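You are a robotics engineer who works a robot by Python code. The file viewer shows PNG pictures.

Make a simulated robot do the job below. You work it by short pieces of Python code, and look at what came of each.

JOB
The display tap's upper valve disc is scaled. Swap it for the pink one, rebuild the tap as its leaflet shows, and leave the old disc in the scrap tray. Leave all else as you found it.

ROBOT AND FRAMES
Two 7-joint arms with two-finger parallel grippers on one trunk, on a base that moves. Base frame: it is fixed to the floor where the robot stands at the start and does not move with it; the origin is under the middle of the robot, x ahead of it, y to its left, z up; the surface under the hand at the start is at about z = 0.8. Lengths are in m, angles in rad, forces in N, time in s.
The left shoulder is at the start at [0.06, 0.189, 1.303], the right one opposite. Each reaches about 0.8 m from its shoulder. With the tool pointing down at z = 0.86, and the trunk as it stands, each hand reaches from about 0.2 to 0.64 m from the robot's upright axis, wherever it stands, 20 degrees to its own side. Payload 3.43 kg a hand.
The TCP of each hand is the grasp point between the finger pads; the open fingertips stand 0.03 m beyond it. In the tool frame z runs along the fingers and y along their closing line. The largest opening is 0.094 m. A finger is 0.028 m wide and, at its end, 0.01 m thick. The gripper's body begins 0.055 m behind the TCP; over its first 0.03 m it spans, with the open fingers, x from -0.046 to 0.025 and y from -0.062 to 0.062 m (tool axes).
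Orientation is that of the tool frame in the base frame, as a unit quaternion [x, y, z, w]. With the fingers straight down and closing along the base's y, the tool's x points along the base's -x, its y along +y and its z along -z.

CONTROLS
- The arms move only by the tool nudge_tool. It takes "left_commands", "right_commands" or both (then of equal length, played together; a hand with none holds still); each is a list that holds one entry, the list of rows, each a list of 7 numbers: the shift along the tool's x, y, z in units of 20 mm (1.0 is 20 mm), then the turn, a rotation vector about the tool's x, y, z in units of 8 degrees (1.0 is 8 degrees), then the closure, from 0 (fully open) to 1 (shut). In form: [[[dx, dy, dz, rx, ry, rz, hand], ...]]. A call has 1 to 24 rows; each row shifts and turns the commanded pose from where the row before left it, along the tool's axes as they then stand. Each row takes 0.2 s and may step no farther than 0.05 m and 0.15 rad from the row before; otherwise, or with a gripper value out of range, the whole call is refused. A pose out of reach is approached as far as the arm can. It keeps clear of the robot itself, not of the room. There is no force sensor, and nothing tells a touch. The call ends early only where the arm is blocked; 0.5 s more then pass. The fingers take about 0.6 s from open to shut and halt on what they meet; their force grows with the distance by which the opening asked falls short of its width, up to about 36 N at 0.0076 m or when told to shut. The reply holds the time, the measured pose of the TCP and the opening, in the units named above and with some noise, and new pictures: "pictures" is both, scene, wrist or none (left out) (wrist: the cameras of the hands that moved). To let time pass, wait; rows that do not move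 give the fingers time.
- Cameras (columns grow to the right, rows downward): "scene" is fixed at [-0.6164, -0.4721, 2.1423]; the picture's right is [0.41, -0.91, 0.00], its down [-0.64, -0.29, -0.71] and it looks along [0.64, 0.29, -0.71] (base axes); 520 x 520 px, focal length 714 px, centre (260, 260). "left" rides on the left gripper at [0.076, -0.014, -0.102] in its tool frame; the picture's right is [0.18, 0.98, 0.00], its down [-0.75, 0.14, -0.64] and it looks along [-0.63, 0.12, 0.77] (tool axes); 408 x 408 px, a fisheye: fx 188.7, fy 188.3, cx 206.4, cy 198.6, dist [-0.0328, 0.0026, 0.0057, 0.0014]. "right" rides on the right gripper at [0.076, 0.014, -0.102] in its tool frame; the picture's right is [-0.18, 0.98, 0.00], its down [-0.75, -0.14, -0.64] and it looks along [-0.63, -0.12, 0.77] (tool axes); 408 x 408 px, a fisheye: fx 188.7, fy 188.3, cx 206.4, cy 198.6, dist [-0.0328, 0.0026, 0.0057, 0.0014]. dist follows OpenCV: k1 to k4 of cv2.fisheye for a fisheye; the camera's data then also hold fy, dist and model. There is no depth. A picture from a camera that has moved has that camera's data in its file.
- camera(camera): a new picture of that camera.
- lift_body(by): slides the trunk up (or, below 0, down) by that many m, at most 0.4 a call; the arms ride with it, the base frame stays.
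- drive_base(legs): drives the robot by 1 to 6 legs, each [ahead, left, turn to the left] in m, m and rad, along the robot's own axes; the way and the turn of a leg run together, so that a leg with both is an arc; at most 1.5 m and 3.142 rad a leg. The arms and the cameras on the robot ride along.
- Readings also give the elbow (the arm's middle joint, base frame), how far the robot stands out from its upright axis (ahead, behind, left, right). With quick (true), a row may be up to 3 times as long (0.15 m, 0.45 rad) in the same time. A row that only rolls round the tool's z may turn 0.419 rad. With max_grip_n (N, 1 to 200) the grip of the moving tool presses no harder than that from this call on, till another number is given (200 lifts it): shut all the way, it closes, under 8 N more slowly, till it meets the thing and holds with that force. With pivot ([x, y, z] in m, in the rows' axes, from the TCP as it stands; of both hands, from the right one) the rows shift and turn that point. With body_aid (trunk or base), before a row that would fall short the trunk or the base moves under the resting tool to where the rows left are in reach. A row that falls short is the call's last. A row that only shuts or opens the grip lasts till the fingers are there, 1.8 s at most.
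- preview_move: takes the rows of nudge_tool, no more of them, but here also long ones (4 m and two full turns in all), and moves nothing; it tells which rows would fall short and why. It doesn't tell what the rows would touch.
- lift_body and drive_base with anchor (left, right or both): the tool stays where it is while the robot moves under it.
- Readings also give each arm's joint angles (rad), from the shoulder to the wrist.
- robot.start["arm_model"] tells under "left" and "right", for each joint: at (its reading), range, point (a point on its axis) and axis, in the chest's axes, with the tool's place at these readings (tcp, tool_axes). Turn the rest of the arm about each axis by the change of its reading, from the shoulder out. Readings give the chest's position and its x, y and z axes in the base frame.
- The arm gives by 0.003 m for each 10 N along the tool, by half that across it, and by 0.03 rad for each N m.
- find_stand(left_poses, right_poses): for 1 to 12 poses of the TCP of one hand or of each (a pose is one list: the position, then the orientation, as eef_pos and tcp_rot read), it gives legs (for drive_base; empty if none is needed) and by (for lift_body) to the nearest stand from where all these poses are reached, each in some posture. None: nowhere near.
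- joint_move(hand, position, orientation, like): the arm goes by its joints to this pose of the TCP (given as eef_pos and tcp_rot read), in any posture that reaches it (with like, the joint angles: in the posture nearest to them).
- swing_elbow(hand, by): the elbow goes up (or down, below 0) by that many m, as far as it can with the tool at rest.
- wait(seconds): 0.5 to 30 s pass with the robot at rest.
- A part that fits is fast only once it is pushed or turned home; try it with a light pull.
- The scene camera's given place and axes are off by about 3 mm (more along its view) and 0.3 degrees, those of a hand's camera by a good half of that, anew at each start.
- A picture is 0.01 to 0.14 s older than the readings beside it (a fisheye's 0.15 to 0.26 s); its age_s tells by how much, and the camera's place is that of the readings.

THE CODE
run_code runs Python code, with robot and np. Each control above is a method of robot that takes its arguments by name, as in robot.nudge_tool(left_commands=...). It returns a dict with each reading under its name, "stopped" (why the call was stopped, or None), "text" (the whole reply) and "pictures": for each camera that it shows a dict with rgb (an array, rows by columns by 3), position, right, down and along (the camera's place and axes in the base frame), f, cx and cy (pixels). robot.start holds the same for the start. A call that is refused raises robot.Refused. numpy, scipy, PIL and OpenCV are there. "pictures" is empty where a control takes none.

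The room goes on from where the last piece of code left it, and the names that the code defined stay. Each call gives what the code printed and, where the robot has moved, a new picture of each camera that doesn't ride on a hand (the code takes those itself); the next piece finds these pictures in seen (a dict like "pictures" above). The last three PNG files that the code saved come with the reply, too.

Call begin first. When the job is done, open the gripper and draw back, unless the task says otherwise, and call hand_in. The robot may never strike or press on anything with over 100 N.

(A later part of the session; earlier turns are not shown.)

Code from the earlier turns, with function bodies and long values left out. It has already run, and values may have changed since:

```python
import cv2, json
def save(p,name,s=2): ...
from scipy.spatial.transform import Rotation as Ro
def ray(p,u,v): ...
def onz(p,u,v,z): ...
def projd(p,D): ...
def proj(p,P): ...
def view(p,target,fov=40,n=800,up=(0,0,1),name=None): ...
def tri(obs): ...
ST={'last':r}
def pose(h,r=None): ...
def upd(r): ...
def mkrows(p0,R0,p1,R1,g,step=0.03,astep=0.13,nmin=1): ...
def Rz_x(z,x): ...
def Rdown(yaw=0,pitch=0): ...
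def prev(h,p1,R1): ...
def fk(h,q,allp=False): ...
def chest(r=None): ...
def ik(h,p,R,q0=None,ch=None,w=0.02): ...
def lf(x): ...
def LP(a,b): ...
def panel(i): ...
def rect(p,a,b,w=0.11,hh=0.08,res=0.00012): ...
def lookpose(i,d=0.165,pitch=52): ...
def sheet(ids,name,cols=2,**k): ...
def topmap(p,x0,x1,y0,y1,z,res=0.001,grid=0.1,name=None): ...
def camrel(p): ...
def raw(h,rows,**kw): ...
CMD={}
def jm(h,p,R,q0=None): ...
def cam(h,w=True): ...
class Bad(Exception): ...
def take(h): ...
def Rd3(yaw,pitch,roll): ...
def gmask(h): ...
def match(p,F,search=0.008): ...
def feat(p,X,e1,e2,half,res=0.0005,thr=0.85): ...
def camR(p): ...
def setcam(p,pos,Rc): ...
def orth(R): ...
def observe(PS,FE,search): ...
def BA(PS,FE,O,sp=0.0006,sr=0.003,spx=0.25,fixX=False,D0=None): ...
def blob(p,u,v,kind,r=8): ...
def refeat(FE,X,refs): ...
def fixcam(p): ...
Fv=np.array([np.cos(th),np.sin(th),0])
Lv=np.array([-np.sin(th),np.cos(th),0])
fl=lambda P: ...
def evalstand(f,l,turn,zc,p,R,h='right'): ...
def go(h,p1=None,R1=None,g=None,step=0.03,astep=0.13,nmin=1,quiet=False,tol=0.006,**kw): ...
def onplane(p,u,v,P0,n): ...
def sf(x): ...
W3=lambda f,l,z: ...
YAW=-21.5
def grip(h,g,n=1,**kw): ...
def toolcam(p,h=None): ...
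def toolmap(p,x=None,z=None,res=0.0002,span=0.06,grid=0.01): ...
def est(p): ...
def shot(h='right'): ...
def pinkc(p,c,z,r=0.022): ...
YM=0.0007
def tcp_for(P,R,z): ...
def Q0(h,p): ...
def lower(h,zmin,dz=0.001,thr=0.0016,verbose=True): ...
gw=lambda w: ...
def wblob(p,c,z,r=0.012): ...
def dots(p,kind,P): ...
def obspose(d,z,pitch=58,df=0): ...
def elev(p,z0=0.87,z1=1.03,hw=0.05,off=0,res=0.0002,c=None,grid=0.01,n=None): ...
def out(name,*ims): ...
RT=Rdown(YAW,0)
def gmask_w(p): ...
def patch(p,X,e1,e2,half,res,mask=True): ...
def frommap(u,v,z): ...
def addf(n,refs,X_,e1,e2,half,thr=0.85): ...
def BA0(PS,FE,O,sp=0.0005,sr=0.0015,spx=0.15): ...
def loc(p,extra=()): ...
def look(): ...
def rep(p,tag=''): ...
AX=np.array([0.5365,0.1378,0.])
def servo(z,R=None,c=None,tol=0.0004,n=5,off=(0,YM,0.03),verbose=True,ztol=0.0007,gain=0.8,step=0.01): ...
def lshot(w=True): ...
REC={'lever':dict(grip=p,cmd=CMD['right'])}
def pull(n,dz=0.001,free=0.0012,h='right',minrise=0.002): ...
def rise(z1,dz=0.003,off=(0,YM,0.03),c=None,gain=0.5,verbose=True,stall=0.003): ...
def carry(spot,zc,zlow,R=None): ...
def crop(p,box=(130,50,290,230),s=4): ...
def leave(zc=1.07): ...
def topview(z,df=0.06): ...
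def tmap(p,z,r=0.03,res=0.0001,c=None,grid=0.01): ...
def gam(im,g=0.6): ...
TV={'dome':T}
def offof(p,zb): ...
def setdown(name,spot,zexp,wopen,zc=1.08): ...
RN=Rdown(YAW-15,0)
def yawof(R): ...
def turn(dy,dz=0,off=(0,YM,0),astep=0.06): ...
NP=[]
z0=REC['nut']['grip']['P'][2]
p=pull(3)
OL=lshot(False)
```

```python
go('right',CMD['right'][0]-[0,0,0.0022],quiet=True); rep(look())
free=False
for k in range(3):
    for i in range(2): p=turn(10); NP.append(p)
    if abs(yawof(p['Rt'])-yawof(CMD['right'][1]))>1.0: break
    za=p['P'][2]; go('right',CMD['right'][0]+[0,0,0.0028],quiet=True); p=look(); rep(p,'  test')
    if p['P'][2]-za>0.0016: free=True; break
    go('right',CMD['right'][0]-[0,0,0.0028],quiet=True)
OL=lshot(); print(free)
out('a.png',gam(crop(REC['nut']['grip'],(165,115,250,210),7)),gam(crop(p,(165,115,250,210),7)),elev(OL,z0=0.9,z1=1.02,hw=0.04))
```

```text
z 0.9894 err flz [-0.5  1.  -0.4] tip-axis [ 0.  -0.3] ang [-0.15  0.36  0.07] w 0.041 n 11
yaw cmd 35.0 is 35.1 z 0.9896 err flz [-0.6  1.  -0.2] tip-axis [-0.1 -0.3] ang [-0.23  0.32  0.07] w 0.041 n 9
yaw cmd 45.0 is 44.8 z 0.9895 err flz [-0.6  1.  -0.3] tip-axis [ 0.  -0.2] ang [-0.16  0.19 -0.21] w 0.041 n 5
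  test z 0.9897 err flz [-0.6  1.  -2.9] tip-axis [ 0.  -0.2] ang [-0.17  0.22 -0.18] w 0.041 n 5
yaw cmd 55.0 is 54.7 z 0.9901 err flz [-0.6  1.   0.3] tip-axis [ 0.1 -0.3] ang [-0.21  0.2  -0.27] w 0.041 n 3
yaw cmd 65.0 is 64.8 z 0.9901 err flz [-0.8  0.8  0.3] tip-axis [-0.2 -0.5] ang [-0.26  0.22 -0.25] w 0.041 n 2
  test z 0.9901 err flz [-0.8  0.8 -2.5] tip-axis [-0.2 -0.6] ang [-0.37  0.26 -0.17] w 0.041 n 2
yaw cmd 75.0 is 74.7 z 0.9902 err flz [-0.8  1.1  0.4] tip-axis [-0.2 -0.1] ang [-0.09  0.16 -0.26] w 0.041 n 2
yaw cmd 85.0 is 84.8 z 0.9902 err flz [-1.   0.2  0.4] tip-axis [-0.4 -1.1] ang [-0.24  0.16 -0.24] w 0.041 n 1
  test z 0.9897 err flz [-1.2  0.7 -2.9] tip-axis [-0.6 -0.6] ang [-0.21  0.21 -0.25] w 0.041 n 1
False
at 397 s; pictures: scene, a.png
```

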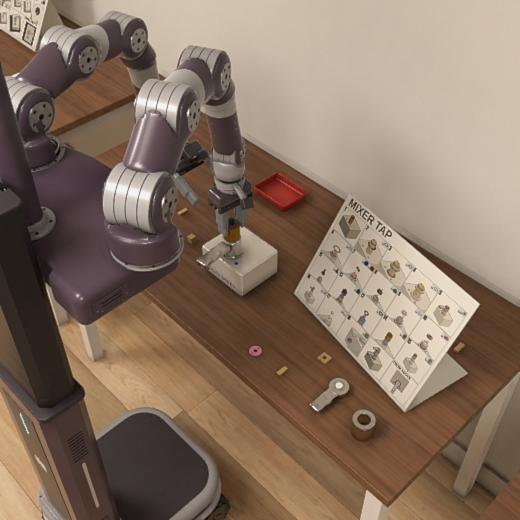

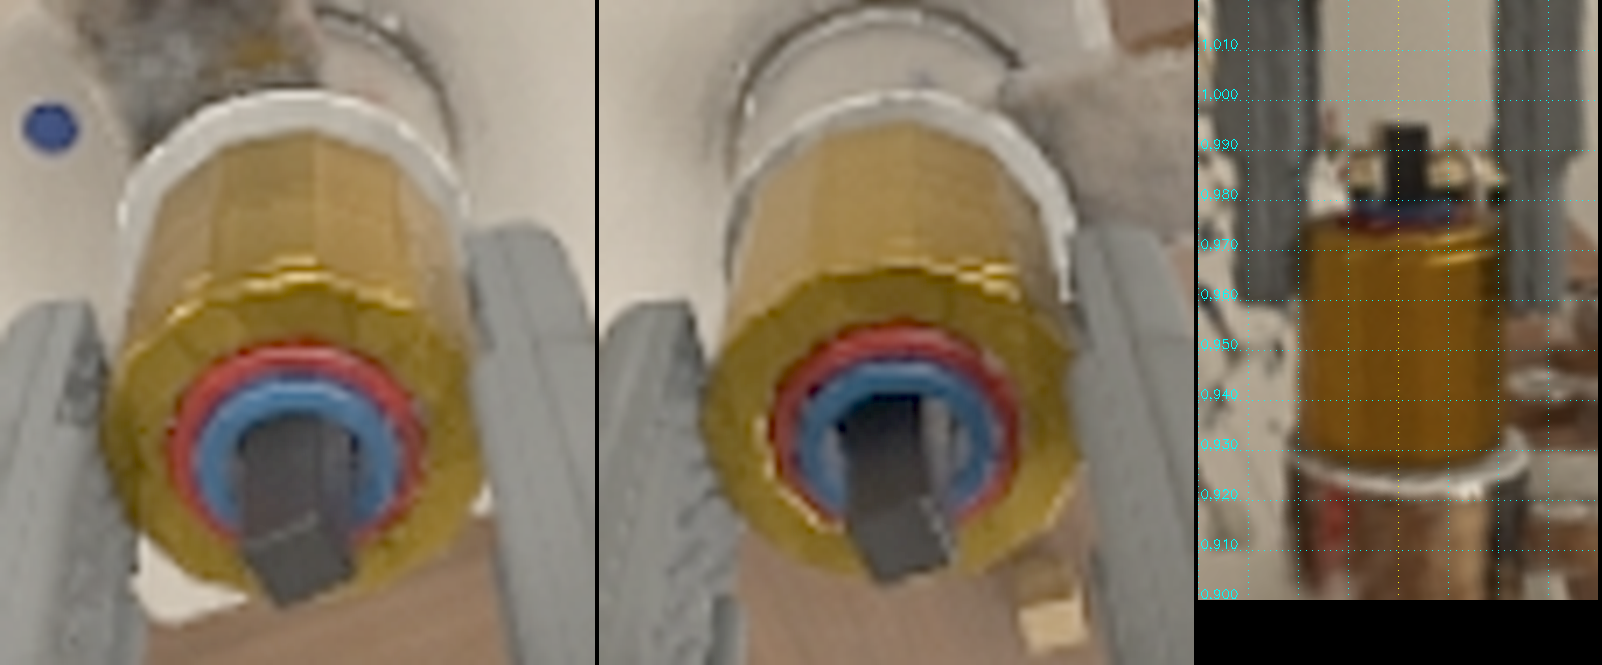

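```python
def lifttest(d=0.003):
    za=look()['P'][2]; go('right',CMD['right'][0]+[0,0,d],quiet=True,tol=0.02); p=look(); rep(p,'  test')
    if p['P'][2]-za>0.0018: return True
    go('right',CMD['right'][0]-[0,0,d],quiet=True,tol=0.02); return False
go('right',CMD['right'][0]-[0,0,0.002],quiet=True)
for dy in (20,15,15):
    p=turn(dy); 
    if abs(yawof(p['Rt'])-yawof(CMD['right'][1]))>1.2: print('resists'); break
    free=lifttest()
    if free: break
OL=lshot(); print(free,ST['last']['right_joint angles'])
def lalign(p,ref):
    "re-use ref's camera pose, corrected by the picture shift of the fixed tap base"
    a=elev(ref,z0=0.865,z1=0.925,hw=0.05,grid=0,res=0.0002,n=Lv).astype(np.float32); b=elev(p,z0=0.86,z1=0.93,hw=0.055,grid=0,res=0.0002,n=Lv).astype(np.float32)
    c=cv2.matchTemplate(b,a,cv2.TM_CCOEFF_NORMED); j,i=np.unravel_index(c.argmax(),c.shape)
    du=(i-25)*0.0002; dz=-(j-25)*0.0002; q=dict(p); q['position']=p['position']-du*np.cross([0,0,1],Lv)-[0,0,dz]; q['al']=(du,dz,c.max()); return q
OLq=lalign(OL,TV['nutL']); print(OLq['al'])
out('a.png',elev(TV['nutL'],z0=0.915,z1=1.0,hw=0.035,res=0.0001,n=Lv),elev(OLq,z0=0.915,z1=1.0,hw=0.035,res=0.0001,n=Lv))
```

```text
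yaw cmd 105.0 is 104.8 z 0.9899 err flz [-1.8  1.   2.1] tip-axis [-1.2 -0.2] ang [-0.15  0.07 -0.23] w 0.041 n 2
  test z 0.9899 err flz [-1.8  1.  -0.9] tip-axis [-1.1 -0.2] ang [-0.13  0.07 -0.13] w 0.041 n 2
yaw cmd 120.0 is 119.9 z 0.9894 err flz [-0.6  0.8  1.6] tip-axis [ 0.1 -0.5] ang [-0.18  0.09 -0.07] w 0.041 n 1
  test z 0.9894 err flz [-0.6  0.8 -1.4] tip-axis [ 0.1 -0.5] ang [-0.17  0.12  0.03] w 0.041 n 1
yaw cmd 135.0 is 134.6 z 0.9897 err flz [-1.   0.4  1.9] tip-axis [-0.4 -0.9] ang [-0.21  0.23 -0.37] w 0.041 n 1
  test z 0.9897 err flz [-0.9  0.5 -1.1] tip-axis [-0.4 -0.7] ang [-0.08  0.31 -0.35] w 0.041 n 1
False [-0.459, 0.962, 0.496, 1.401, 0.003, 0.286, -1.885]
(np.float64(-0.0014), np.float64(0.0), np.float32(0.97797))
at 410 s; pictures: scene, a.png
```

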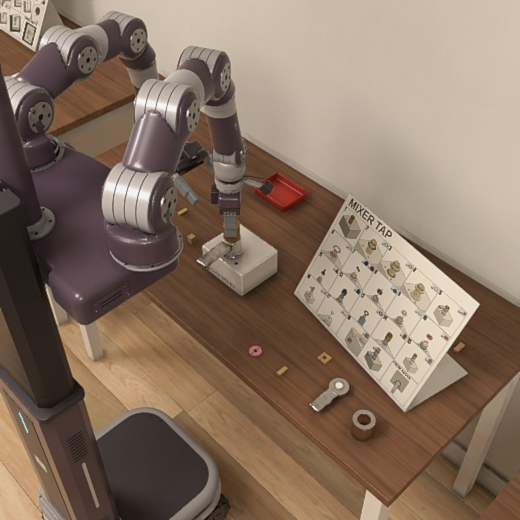

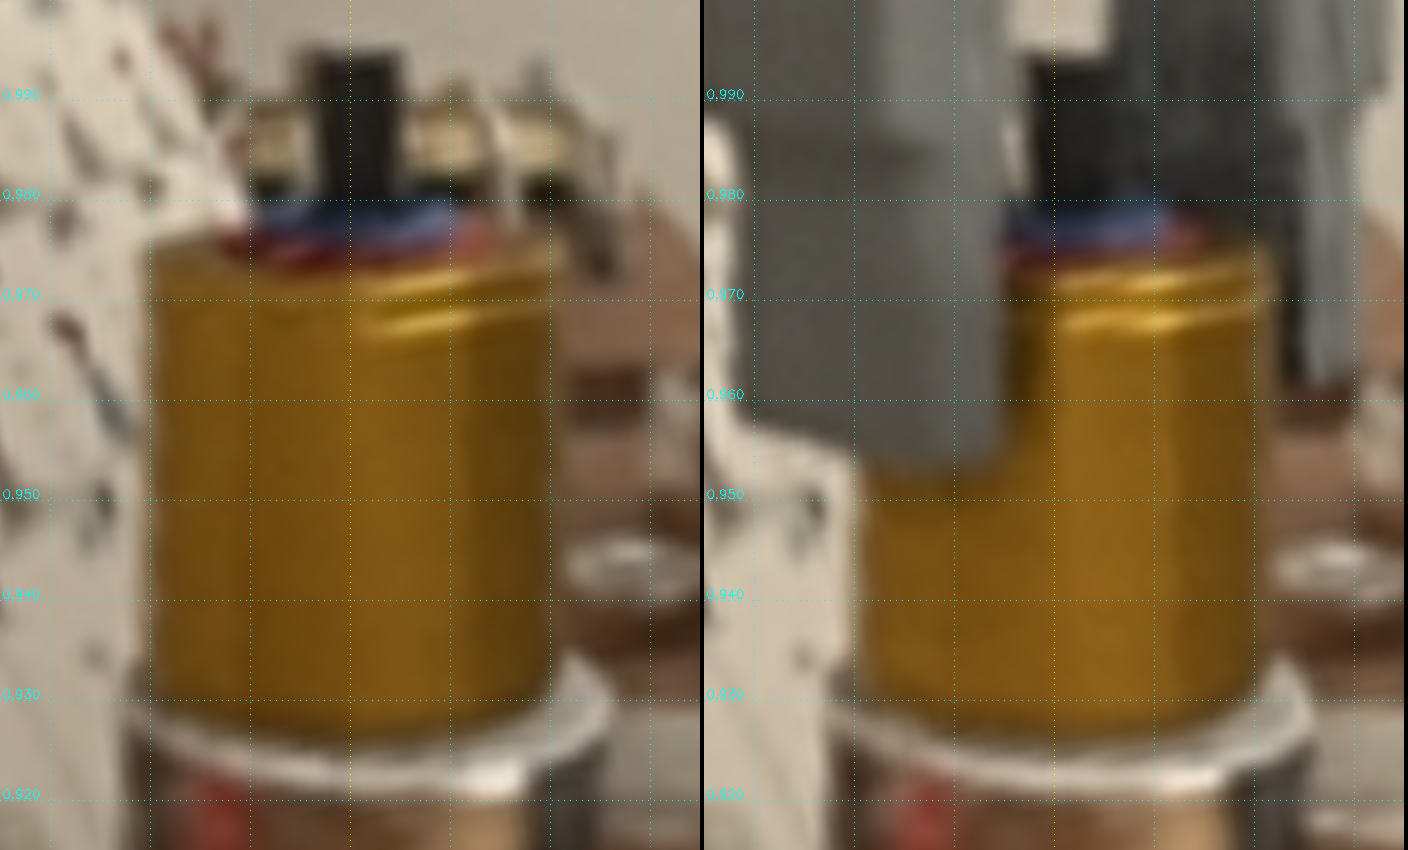

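```python
go('right',CMD['right'][0]+[0,0,0.002],quiet=True); free=lifttest(0.0032); print(free)
if not free:
    grip('right',gw(0.060)); NT=150
    go('right',tcp_for(AX,CMD['right'][1],1.035),quiet=True); go('right',tcp_for(AX,RT,1.035),RT,quiet=True)
    ref=TV['nut2']; o=offof(ref,1.0); p=servo(ref['P'][2],RT,off=o,ztol=0.0004)
    OL=lalign(lshot(),TV['nutL']); print(OL['al'])
    out('a.png',gam(tmap(ref,0.977)),gam(tmap(p,0.977)))
    out('b.png',elev(TV['nutL'],z0=0.915,z1=1.0,hw=0.035,res=0.0001,n=Lv),elev(OL,z0=0.915,z1=1.0,hw=0.035,res=0.0001,n=Lv))
    out('c.png',gam(elev(ref,z0=0.92,z1=1.01,hw=0.03,res=0.0001,n=-Fv,off=0.0205,grid=0.005)),gam(elev(p,z0=0.92,z1=1.01,hw=0.03,res=0.0001,n=-Fv,off=0.0205,grid=0.005)))
```

```text
test z 0.9897 err flz [-0.9  0.5 -3.3] tip-axis [-0.4 -0.7] ang [-0.08  0.32 -0.35] w 0.041 n 1
False
servo 4 z 1.0380 e flz [ 0.22 -0.68  0.49] cmd-tgt [ 0.6 -0.3  0. ] n 23 w 0.06
(np.float64(-0.0002), np.float64(0.0006000000000000001), np.float32(0.98108107))
at 424 s; pictures: scene, a.png, b.png, c.png
```

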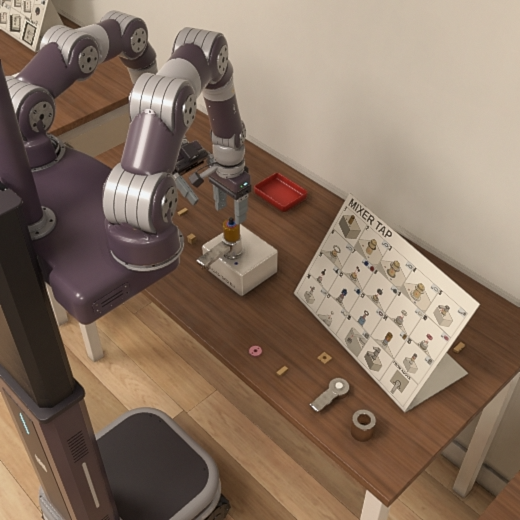

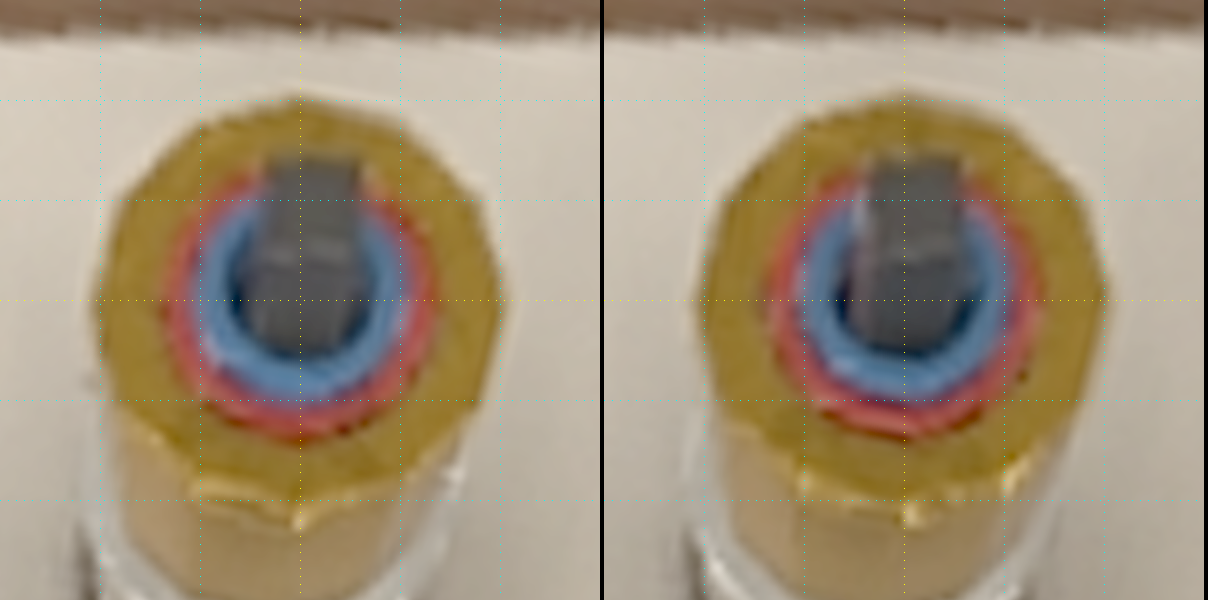

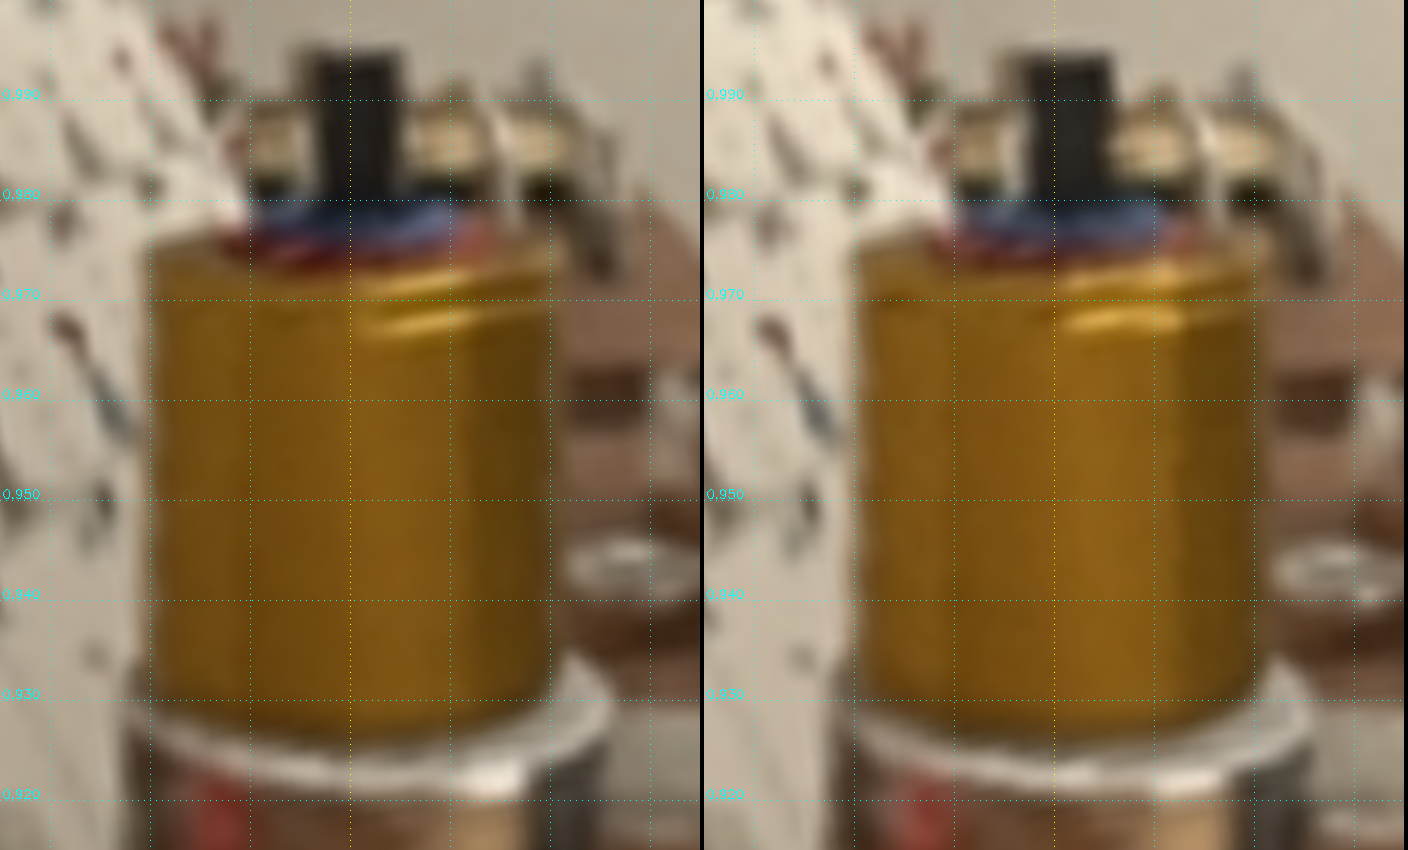

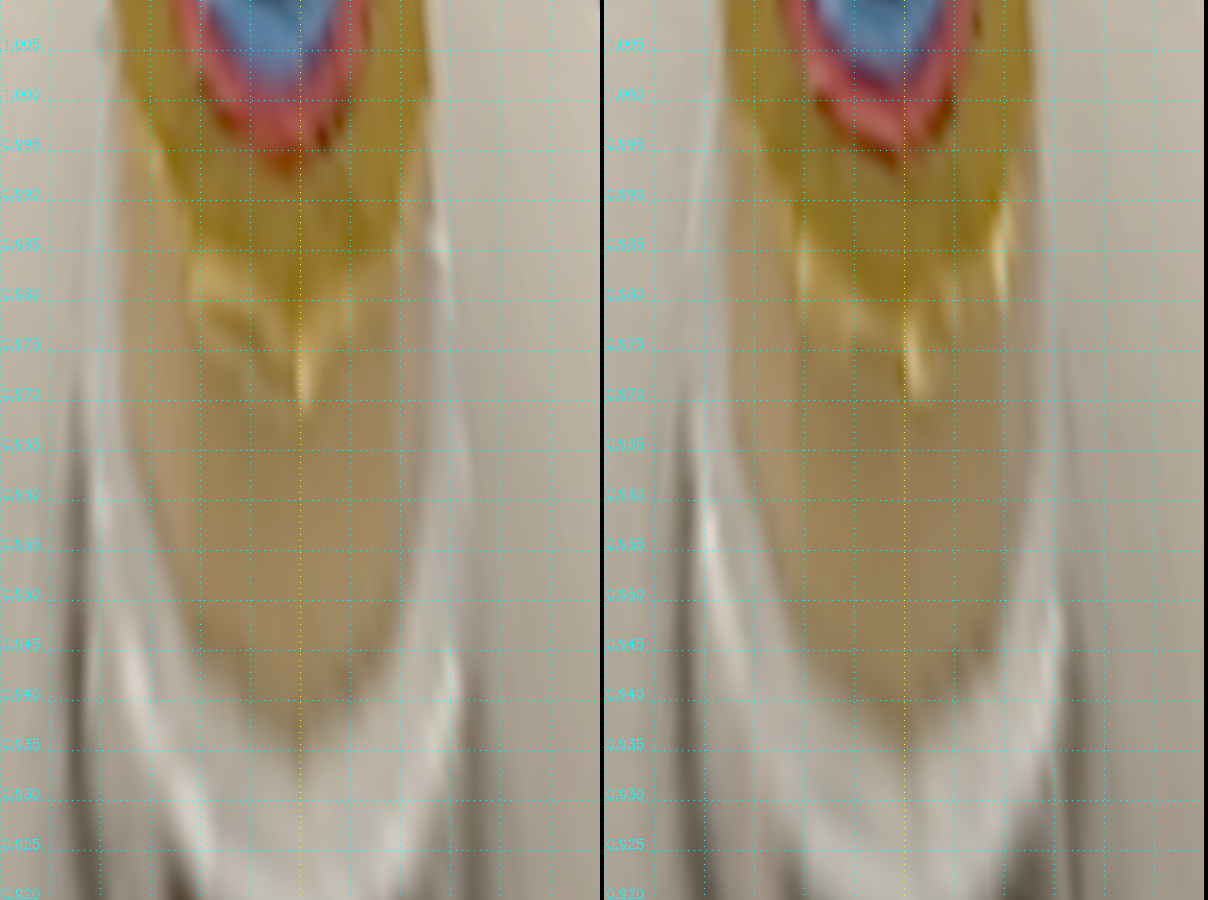

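```python
def setz(extra):
    p=look(); go('right',[*CMD['right'][0][:2],p['P'][2]+extra],quiet=True,tol=0.02); return p
def unscrew_stroke(total=150,inc=30):
    global NT
    go('right',tcp_for(AX,RN,CMD['right'][0][2]),RN,quiet=True)
    p=servo(0.987+NT/360*0.0015,RN); grip('right',1.0,max_grip_n=30); p=look(); rep(p,'gripped'); REC['nut']['g2']=p; REC['nut']['NT0']=NT
    for k in range(total//inc):
        setz(0.0004); p=turn(inc,astep=0.1); NT+=inc
        if abs(yawof(p['Rt'])-yawof(CMD['right'][1]))>1.2: print('resists'); return None
        setz(0.0003)
        if lifttest(0.0028): print('FREE at',NT); return True
    grip('right',gw(0.060)); return False
free=unscrew_stroke(); print(NT,free)
if free is False:
    go('right',tcp_for(AX,RT,CMD['right'][0][2]+0.03),RT,quiet=True)
OL=lalign(lshot(),TV['nutL']); print(OL['al'])
out('b.png',elev(TV['nutL'],z0=0.915,z1=1.0,hw=0.035,res=0.0001,n=Lv),elev(OL,z0=0.915,z1=1.0,hw=0.035,res=0.0001,n=Lv))
```

```text
servo 4 z 0.9879 e flz [ 0.24 -0.86  0.3 ] cmd-tgt [1.3 0.1 0.6] n 13 w 0.06
gripped z 0.9878 err flz [-1.2 -0.1 -0.4] tip-axis [0.1 0. ] ang [-0.01 -0.01 -0.15] w 0.0407 n 14
yaw cmd 15.0 is 14.9 z 0.9882 err flz [-1.4 -0.2  0. ] tip-axis [-0.3 -0.2] ang [-0.07  0.14 -0.08] w 0.0407 n 14
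  test z 0.9884 err flz [-1.5 -0.2 -2.9] tip-axis [-0.3 -0.1] ang [-0.04  0.1  -0.13] w 0.0407 n 14
yaw cmd 45.0 is 44.7 z 0.9886 err flz [-1.3 -0.5 -0.3] tip-axis [-0.2 -0.5] ang [-0.16  0.4  -0.3 ] w 0.0407 n 5
  test z 0.9885 err flz [-1.3 -0.5 -3.1] tip-axis [-0.2 -0.5] ang [-0.18  0.34 -0.32] w 0.0407 n 5
yaw cmd 75.0 is 75.0 z 0.9894 err flz [-1.2 -0.9 -0.1] tip-axis [-0.  -0.8] ang [ 0.04  0.13 -0.01] w 0.0407 n 2
  test z 0.9892 err flz [-1.5 -0.5 -3.3] tip-axis [-0.3 -0.4] ang [-0.13  0.17  0.06] w 0.0407 n 2
yaw cmd 105.0 is 104.9 z 0.9893 err flz [-0.7 -1.1 -0.3] tip-axis [ 0.5 -1.2] ang [-0.34  0.05 -0.11] w 0.0407 n 2
  test z 0.9893 err flz [-0.7 -1.2 -3.1] tip-axis [ 0.5 -1.2] ang [-0.35  0.06 -0.1 ] w 0.0407 n 2
yaw cmd 135.0 is 134.8 z 0.9891 err flz [-1.5 -1.5 -0.4] tip-axis [-0.2 -1.6] ang [-0.26 -0.02 -0.16] w 0.0407 n 1
  test z 0.9893 err flz [-1.5 -1.5 -3. ] tip-axis [-0.3 -1.5] ang [-0.2   0.06 -0.14] w 0.0407 n 1
300 False
(np.float64(-0.0002), np.float64(0.0), np.float32(0.98021424))
at 467 s; pictures: scene, b.png
```

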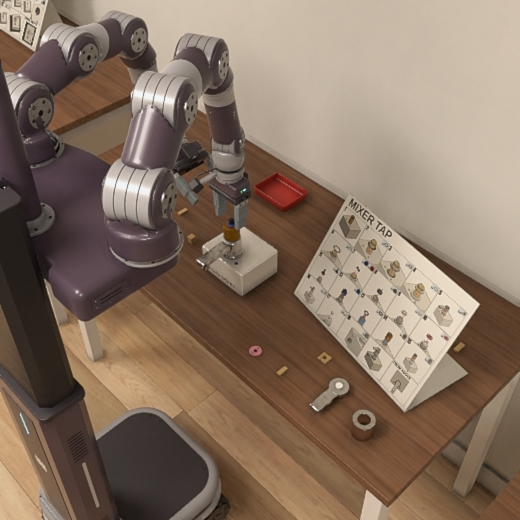

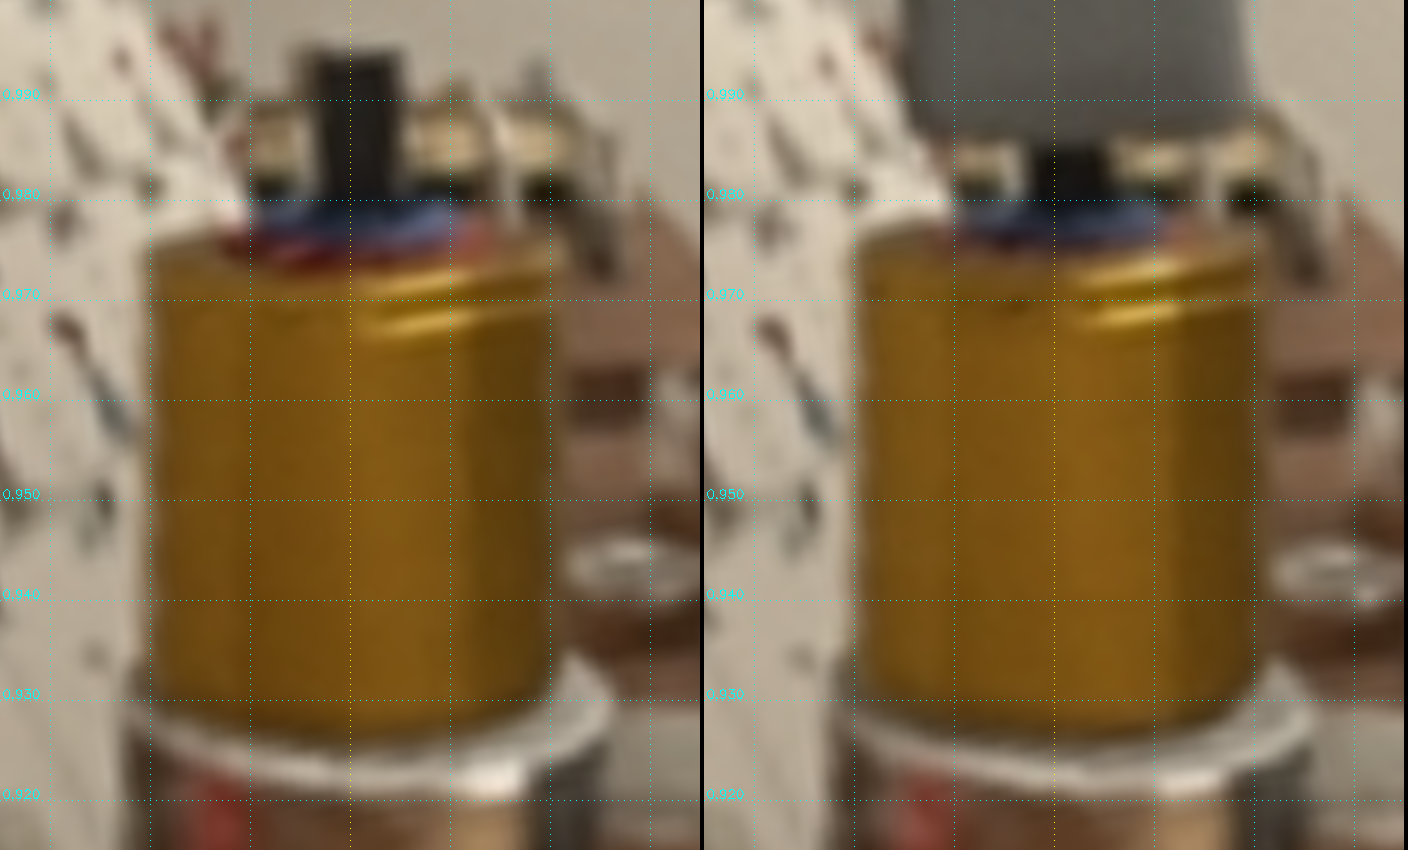

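```python
for s_ in range(2):
    free=unscrew_stroke(); print(NT,free)
    if free is not False: break
if free is False:
    go('right',tcp_for(AX,RT,CMD['right'][0][2]+0.04),RT,quiet=True)
OL=lalign(lshot(),TV['nutL']); print(OL['al'])
out('b.png',elev(TV['nutL'],z0=0.915,z1=1.0,hw=0.035,res=0.0001,n=Lv),elev(OL,z0=0.915,z1=1.0,hw=0.035,res=0.0001,n=Lv))
```

```text
servo 4 z 0.9880 e flz [ 0.41 -0.24 -0.24] cmd-tgt [ 1.  -0.8  0.2] n 13 w 0.0595
gripped z 0.9875 err flz [-0.1  0.5 -1. ] tip-axis [ 0.8 -0.3] ang [ 0.04  0.09 -0.12] w 0.0409 n 14
yaw cmd 15.0 is 14.8 z 0.9876 err flz [-0.2  0.9 -0.2] tip-axis [0.7 0. ] ang [-0.13  0.11 -0.23] w 0.0409 n 13
  test z 0.9878 err flz [-0.3  0.9 -2.9] tip-axis [0.6 0.1] ang [-0.13  0.08 -0.26] w 0.0409 n 13
yaw cmd 45.0 is 44.8 z 0.9881 err flz [-0.7  0.9 -0.1] tip-axis [ 0.2 -0. ] ang [-0.22  0.17 -0.17] w 0.0409 n 5
  test z 0.9883 err flz [-0.6  0.9 -2.9] tip-axis [ 0.2 -0. ] ang [-0.25  0.23 -0.16] w 0.0409 n 5
yaw cmd 75.0 is 74.7 z 0.9887 err flz [-0.9  0.9 -0.2] tip-axis [ 0.1 -0. ] ang [-0.25  0.11 -0.34] w 0.0409 n 2
  test z 0.9887 err flz [-0.9  0.9 -3.1] tip-axis [ 0. -0.] ang [-0.32  0.09 -0.32] w 0.0409 n 2
yaw cmd 105.0 is 104.7 z 0.9896 err flz [-1.4  0.4  0.2] tip-axis [-0.4 -0.6] ang [-0.38  0.   -0.32] w 0.0409 n 2
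  test z 0.9897 err flz [-1.4  0.4 -3. ] tip-axis [-0.5 -0.5] ang [-0.34  0.17 -0.32] w 0.0409 n 2
yaw cmd 135.0 is 134.9 z 0.9896 err flz [-1.6  0.1 -0.6] tip-axis [-0.6 -0.7] ang [-0.13  0.12 -0.08] w 0.0409 n 1
  test z 0.9897 err flz [-1.6  0.  -3. ] tip-axis [-0.6 -0.8] ang [-0.23  0.06 -0.08] w 0.0409 n 1
450 False
servo 1 z 0.9888 e flz [ 0.16  0.17 -0.08] cmd-tgt [ 0.6 -0.1  0. ] n 13 w 0.0596
gripped z 0.9890 err flz [-0.2  0.   0.2] tip-axis [ 0.3 -0.1] ang [-0.02  0.19 -0.15] w 0.041 n 14
yaw cmd 15.0 is 15.0 z 0.9893 err flz [-0.3 -0.  -0.1] tip-axis [ 0.1 -0.1] ang [-0.02  0.3   0.04] w 0.041 n 14
  test z 0.9896 err flz [-0.3 -0.  -2.9] tip-axis [ 0.1 -0.1] ang [-0.02  0.35  0.05] w 0.041 n 15
yaw cmd 45.0 is 44.8 z 0.9902 err flz [-0.7 -0.   0.1] tip-axis [-0.2 -0.2] ang [-0.1   0.12 -0.19] w 0.041 n 5
  test z 0.9904 err flz [-0.7  0.  -3. ] tip-axis [-0.2 -0.1] ang [-0.11  0.13 -0.2 ] w 0.041 n 5
yaw cmd 75.0 is 75.0 z 0.9907 err flz [-0.8  0.5 -0.1] tip-axis [-0.3  0.3] ang [-0.15  0.2  -0.04] w 0.041 n 2
  test z 0.9910 err flz [-0.9 -0.5 -2.9] tip-axis [-0.4 -0.6] ang [-0.06  0.18 -0.09] w 0.041 n 2
yaw cmd 105.0 is 104.6 z 0.9908 err flz [-0.3 -0.2 -0.6] tip-axis [ 0.2 -0.4] ang [-0.26  0.15 -0.43] w 0.041 n 2
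  test z 0.9909 err flz [-0.2 -0.2 -3. ] tip-axis [ 0.3 -0.5] ang [-0.26  0.18 -0.44] w 0.041 n 2
yaw cmd 135.0 is 134.7 z 0.9920 err flz [-1.  -0.8  0.5] tip-axis [-0.5 -1. ] ang [-0.17  0.14 -0.33] w 0.041 n 1
  test z 0.9914 err flz [-0.6 -0.5 -3.8] tip-axis [-0.1 -0.7] ang [-0.1   0.03 -0.3 ] w 0.041 n 1
600 False
(np.float64(0.0002), np.float64(0.0), np.float32(0.9798062))
at 548 s; pictures: scene, b.png
```

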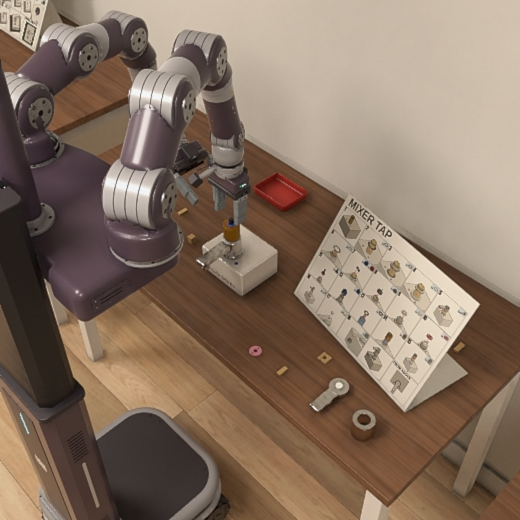

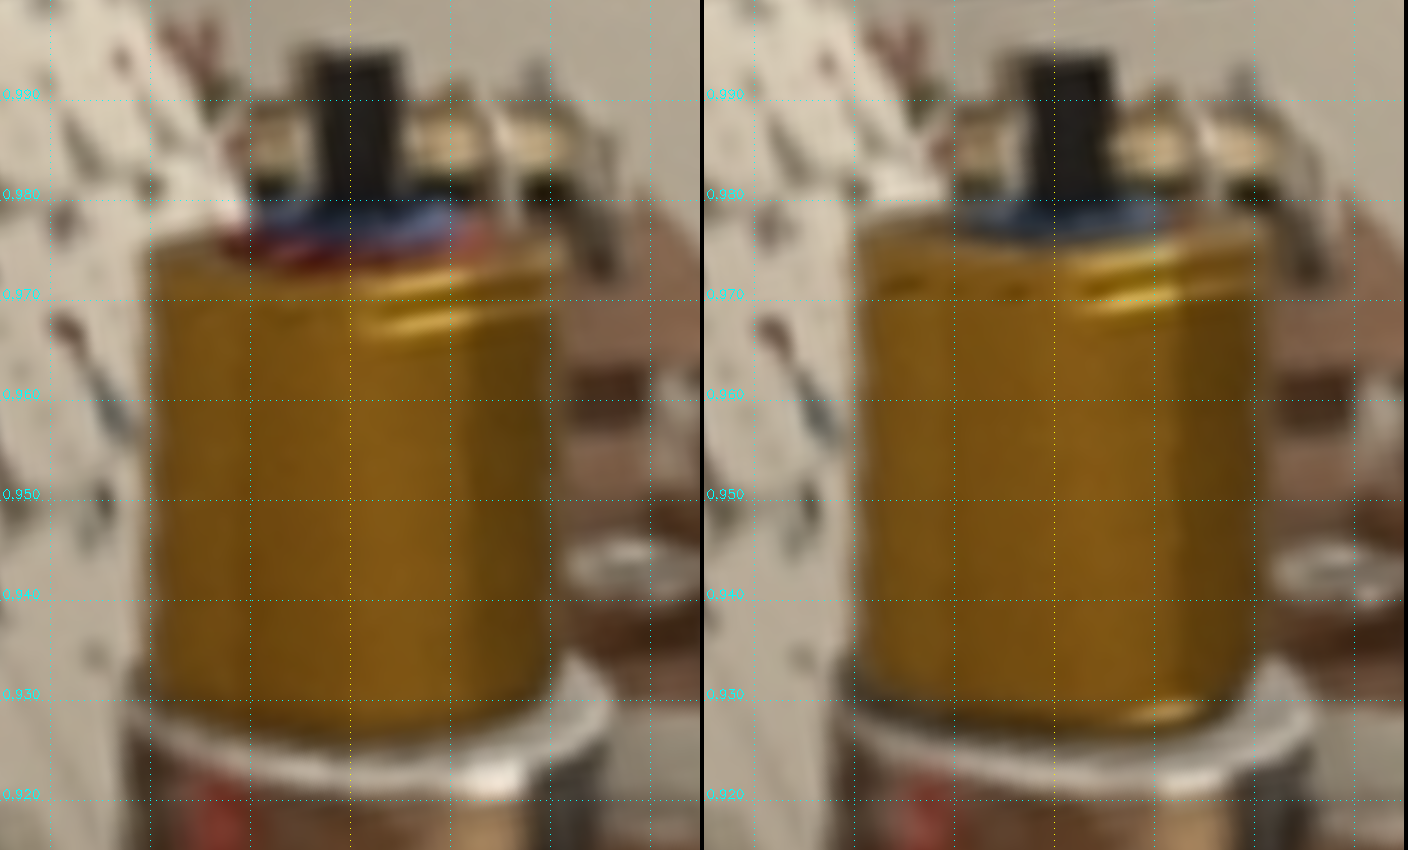

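```python
import datetime; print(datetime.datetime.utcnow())
for s_ in range(2):
    free=unscrew_stroke(); print(NT,free)
    if free is not False: break
if free is False:
    go('right',tcp_for(AX,RT,CMD['right'][0][2]+0.04),RT,quiet=True)
OL=lalign(lshot(),TV['nutL']); print(OL['al'])
out('b.png',elev(TV['nutL'],z0=0.915,z1=1.0,hw=0.035,res=0.0001,n=Lv),elev(OL,z0=0.915,z1=1.0,hw=0.035,res=0.0001,n=Lv)); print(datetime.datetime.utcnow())
```

```text
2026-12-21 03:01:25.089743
servo 3 z 0.9893 e flz [-0.07  0.23 -0.17] cmd-tgt [ 0.1 -1.9  1.2] n 13 w 0.0599
gripped z 0.9899 err flz [ 0.   1.8 -0.8] tip-axis [ 0.  -0.1] ang [ 0.03  0.11 -0.34] w 0.0408 n 14
yaw cmd 15.0 is 14.9 z 0.9900 err flz [-0.1  1.7 -0.3] tip-axis [-0.1 -0.2] ang [-0.09  0.06 -0.1 ] w 0.0408 n 15
  test z 0.9900 err flz [-0.2  1.8 -3.1] tip-axis [-0.1 -0.2] ang [-0.09  0.07 -0.11] w 0.0408 n 15
yaw cmd 45.0 is 44.6 z 0.9902 err flz [-0.2  1.4 -0.2] tip-axis [-0.1 -0.5] ang [-0.08  0.01 -0.37] w 0.0408 n 5
  test z 0.9902 err flz [-0.2  1.4 -3.1] tip-axis [-0.1 -0.5] ang [-0.1   0.02 -0.37] w 0.0408 n 5
yaw cmd 75.0 is 74.6 z 0.9903 err flz [-0.1  1.3 -0.4] tip-axis [-0.1 -0.7] ang [-0.12  0.04 -0.44] w 0.0408 n 2
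  test z 0.9903 err flz [-0.1  1.3 -3.1] tip-axis [-0.  -0.6] ang [-0.08  0.01 -0.36] w 0.0408 n 2
yaw cmd 105.0 is 104.6 z 0.9908 err flz [-0.4  0.1  0.1] tip-axis [-0.3 -1.8] ang [-0.13 -0.01 -0.41] w 0.0408 n 2
  test z 0.9908 err flz [-0.4  0.1 -3.1] tip-axis [-0.3 -1.8] ang [-0.13 -0.   -0.41] w 0.0408 n 2
yaw cmd 135.0 is 134.6 z 0.9911 err flz [-0.5  0.  -0.1] tip-axis [-0.4 -1.9] ang [-0.1  -0.08 -0.41] w 0.0408 n 1
  test z 0.9912 err flz [-0.5 -0.  -3. ] tip-axis [-0.3 -1.9] ang [-0.11 -0.09 -0.39] w 0.0408 n 1
750 False
servo 1 z 0.9898 e flz [-0.29  0.14 -0.31] cmd-tgt [-0.5 -1.7  0.5] n 13 w 0.06
gripped z 0.9902 err flz [ 0.8  1.7 -0.4] tip-axis [ 0.2 -0.1] ang [-0.09  0.15 -0.2 ] w 0.0408 n 14
yaw cmd 15.0 is 14.9 z 0.9903 err flz [ 0.7  1.6 -0.3] tip-axis [ 0.1 -0.2] ang [-0.23  0.14 -0.09] w 0.0408 n 15
  test z 0.9904 err flz [ 0.7  1.7 -3.1] tip-axis [ 0.1 -0.2] ang [-0.27  0.17 -0.12] w 0.0408 n 14
yaw cmd 45.0 is 44.6 z 0.9906 err flz [ 0.4  1.4 -0.2] tip-axis [-0.1 -0.4] ang [-0.29 -0.04 -0.42] w 0.0408 n 5
  test z 0.9906 err flz [ 0.4  1.4 -3.1] tip-axis [-0.1 -0.4] ang [-0.33 -0.06 -0.47] w 0.0408 n 5
yaw cmd 75.0 is 74.8 z 0.9910 err flz [0.3 1.2 0. ] tip-axis [-0.2 -0.6] ang [-0.26  0.02 -0.18] w 0.0408 n 2
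  test z 0.9911 err flz [ 0.3  1.2 -3.1] tip-axis [-0.3 -0.6] ang [-0.27  0.02 -0.17] w 0.0408 n 2
yaw cmd 105.0 is 104.8 z 0.9910 err flz [-0.2  0.5 -0.4] tip-axis [-0.7 -1.2] ang [-0.15 -0.01 -0.17] w 0.0408 n 2
  test z 0.9910 err flz [-0.2  0.5 -3.1] tip-axis [-0.7 -1.2] ang [-0.16  0.01 -0.16] w 0.0408 n 2
yaw cmd 135.0 is 134.7 z 0.9906 err flz [ 0.1  1.  -0.9] tip-axis [-0.3 -0.8] ang [-0.17 -0.19 -0.25] w 0.0408 n 1
  test z 0.9906 err flz [ 0.2  0.9 -3.1] tip-axis [-0.3 -0.8] ang [-0.16 -0.18 -0.22] w 0.0408 n 1
900 False
(np.float64(-0.0002), np.float64(0.0), np.float32(0.979061))
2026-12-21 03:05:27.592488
at 627 s; pictures: scene, b.png
```

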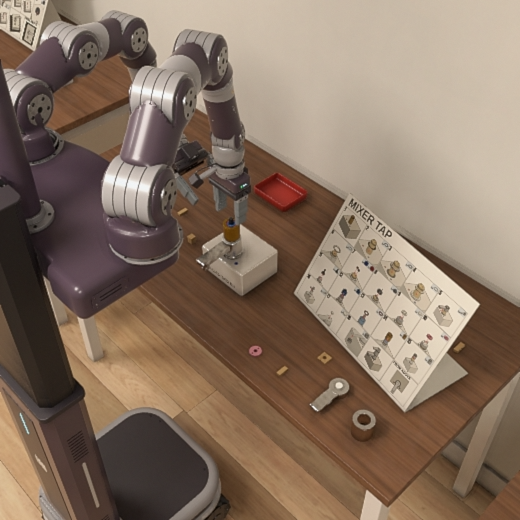

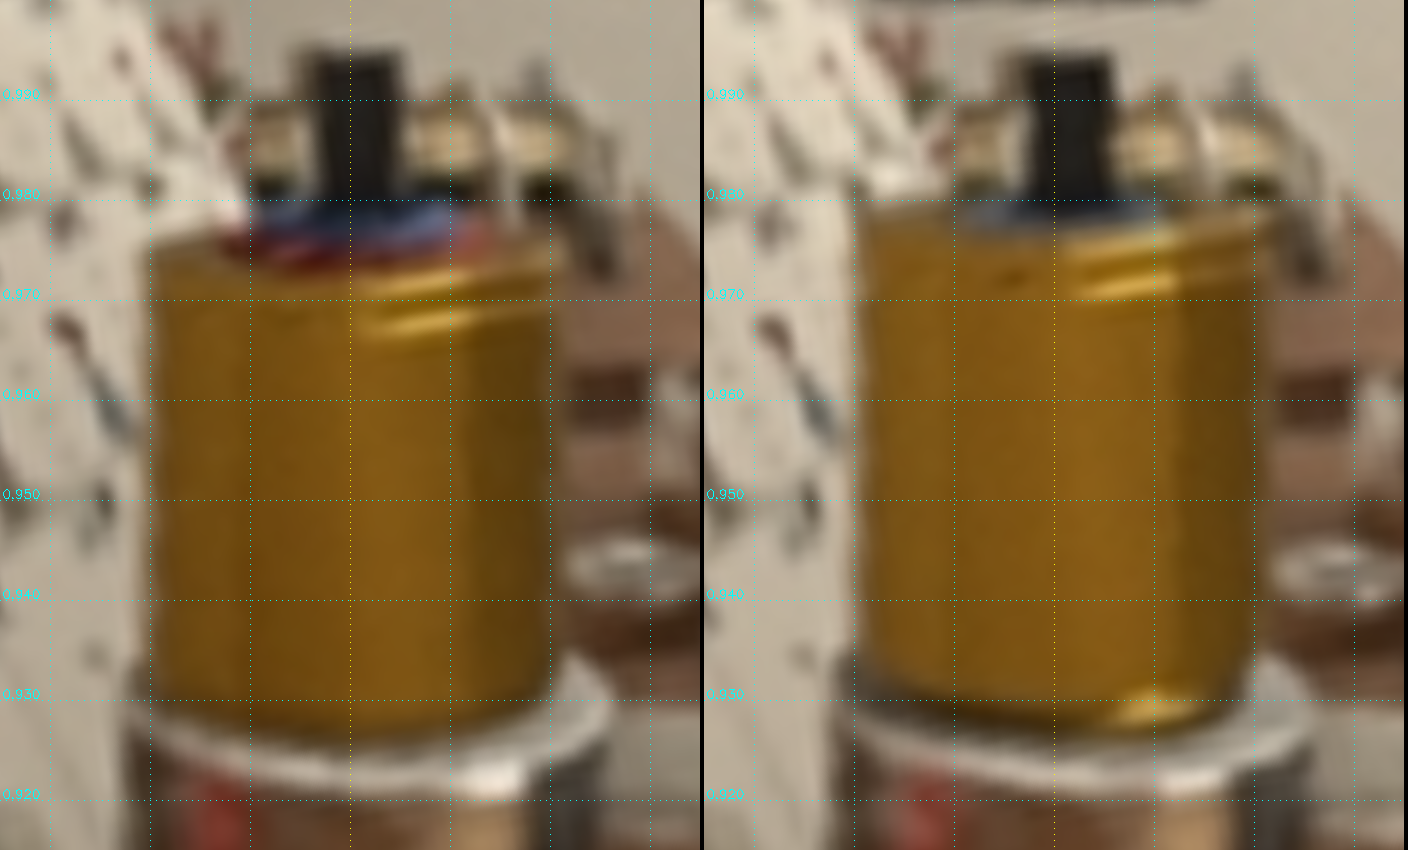

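```python
for s_ in range(3):
    free=unscrew_stroke(inc=50); print(NT,free)
    if free is not False: break
if free is False:
    go('right',tcp_for(AX,RT,CMD['right'][0][2]+0.04),RT,quiet=True)
OL=lalign(lshot(),TV['nutL']); print(OL['al'])
out('b.png',elev(TV['nutL'],z0=0.915,z1=1.0,hw=0.035,res=0.0001,n=Lv),elev(OL,z0=0.915,z1=1.0,hw=0.035,res=0.0001,n=Lv))
```

```text
servo 4 z 0.9902 e flz [-0.41  0.06 -0.56] cmd-tgt [-1.2 -2.5 -0.4] n 13 w 0.0598
gripped z 0.9907 err flz [0.8 2.6 0.3] tip-axis [-0.3  0. ] ang [-0.04 -0.15 -0.29] w 0.0409 n 14
yaw cmd 35.0 is 34.5 z 0.9911 err flz [ 0.6  1.9 -0.1] tip-axis [-0.4 -0.6] ang [ 0.01 -0.14 -0.54] w 0.0409 n 9
  test z 0.9911 err flz [ 0.6  1.9 -3.1] tip-axis [-0.4 -0.6] ang [-0.02 -0.14 -0.53] w 0.0409 n 9
yaw cmd 85.0 is 84.9 z 0.9918 err flz [0.6 1.8 0.2] tip-axis [-0.5 -0.7] ang [ 0.08 -0.1  -0.13] w 0.0409 n 1
  test z 0.9917 err flz [ 0.7  1.7 -3.1] tip-axis [-0.4 -0.8] ang [ 0.02 -0.19 -0.2 ] w 0.0409 n 1
yaw cmd 135.0 is 134.7 z 0.9910 err flz [ 0.9  0.9 -1.2] tip-axis [-0.2 -1.6] ang [ 0.14 -0.06 -0.29] w 0.0409 n 1
  test z 0.9909 err flz [ 1.   0.8 -3.1] tip-axis [-0.2 -1.6] ang [ 0.09 -0.03 -0.29] w 0.0409 n 1
1050 False
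servo 4 z 0.9908 e flz [ 0.49 -0.16 -0.61] cmd-tgt [-2.  -2.8  0.7] n 13 w 0.0597
gripped z 0.9912 err flz [ 2.1  2.6 -1. ] tip-axis [-0.  -0.1] ang [ 0.04  0.16 -0.18] w 0.0407 n 14
yaw cmd 35.0 is 35.1 z 0.9913 err flz [ 1.8  2.5 -0.2] tip-axis [-0.2 -0.4] ang [-0.19  0.05  0.07] w 0.0407 n 9
  test z 0.9913 err flz [ 1.8  2.4 -3.1] tip-axis [-0.2 -0.4] ang [-0.15  0.08  0.02] w 0.0407 n 9
yaw cmd 85.0 is 84.8 z 0.9913 err flz [ 1.4  1.9 -0.4] tip-axis [-0.6 -1. ] ang [-0.18 -0.02 -0.22] w 0.0407 n 1
  test z 0.9913 err flz [ 1.4  1.9 -3.1] tip-axis [-0.6 -1. ] ang [-0.18 -0.02 -0.22] w 0.0407 n 1
yaw cmd 135.0 is 135.1 z 0.9916 err flz [ 2.2  0.9 -0.1] tip-axis [ 0.3 -1.9] ang [-0.16 -0.13  0.07] w 0.0407 n 1
  test z 0.9916 err flz [ 2.2  0.9 -3.1] tip-axis [ 0.2 -1.9] ang [-0.15 -0.07  0.15] w 0.0407 n 1
1200 False
servo 4 z 0.9913 e flz [-0.47 -0.18 -0.67] cmd-tgt [-1.9 -3.   0.6] n 13 w 0.0598
gripped z 0.9915 err flz [ 2.   3.1 -1.1] tip-axis [0.1 0. ] ang [-0.09  0.09  0.17] w 0.0411 n 14
yaw cmd 35.0 is 34.9 z 0.9919 err flz [ 1.6  2.6 -0. ] tip-axis [-0.2 -0.5] ang [-0.18 -0.06 -0.11] w 0.0411 n 9
  test z 0.9920 err flz [ 1.6  2.5 -3.1] tip-axis [-0.2 -0.6] ang [-0.2  -0.07 -0.1 ] w 0.0411 n 9
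yaw cmd 85.0 is 84.9 z 0.9927 err flz [1.2 1.6 0.4] tip-axis [-0.7 -1.4] ang [-0.05 -0.14 -0.05] w 0.0411 n 1
  test z 0.9927 err flz [ 1.2  1.5 -3.1] tip-axis [-0.7 -1.5] ang [-0.05 -0.15 -0.  ] w 0.0411 n 1
yaw cmd 135.0 is 135.4 z 0.9929 err flz [ 1.8  1.2 -0.2] tip-axis [-0.  -1.8] ang [ 0.04 -0.17  0.4 ] w 0.0411 n 1
  test z 0.9929 err flz [ 1.8  1.3 -3.1] tip-axis [-0.  -1.7] ang [ 0.03 -0.16  0.44] w 0.0411 n 1
1350 False
(np.float64(-0.0002), np.float64(0.0), np.float32(0.9788344))
at 721 s; pictures: scene, b.png
```

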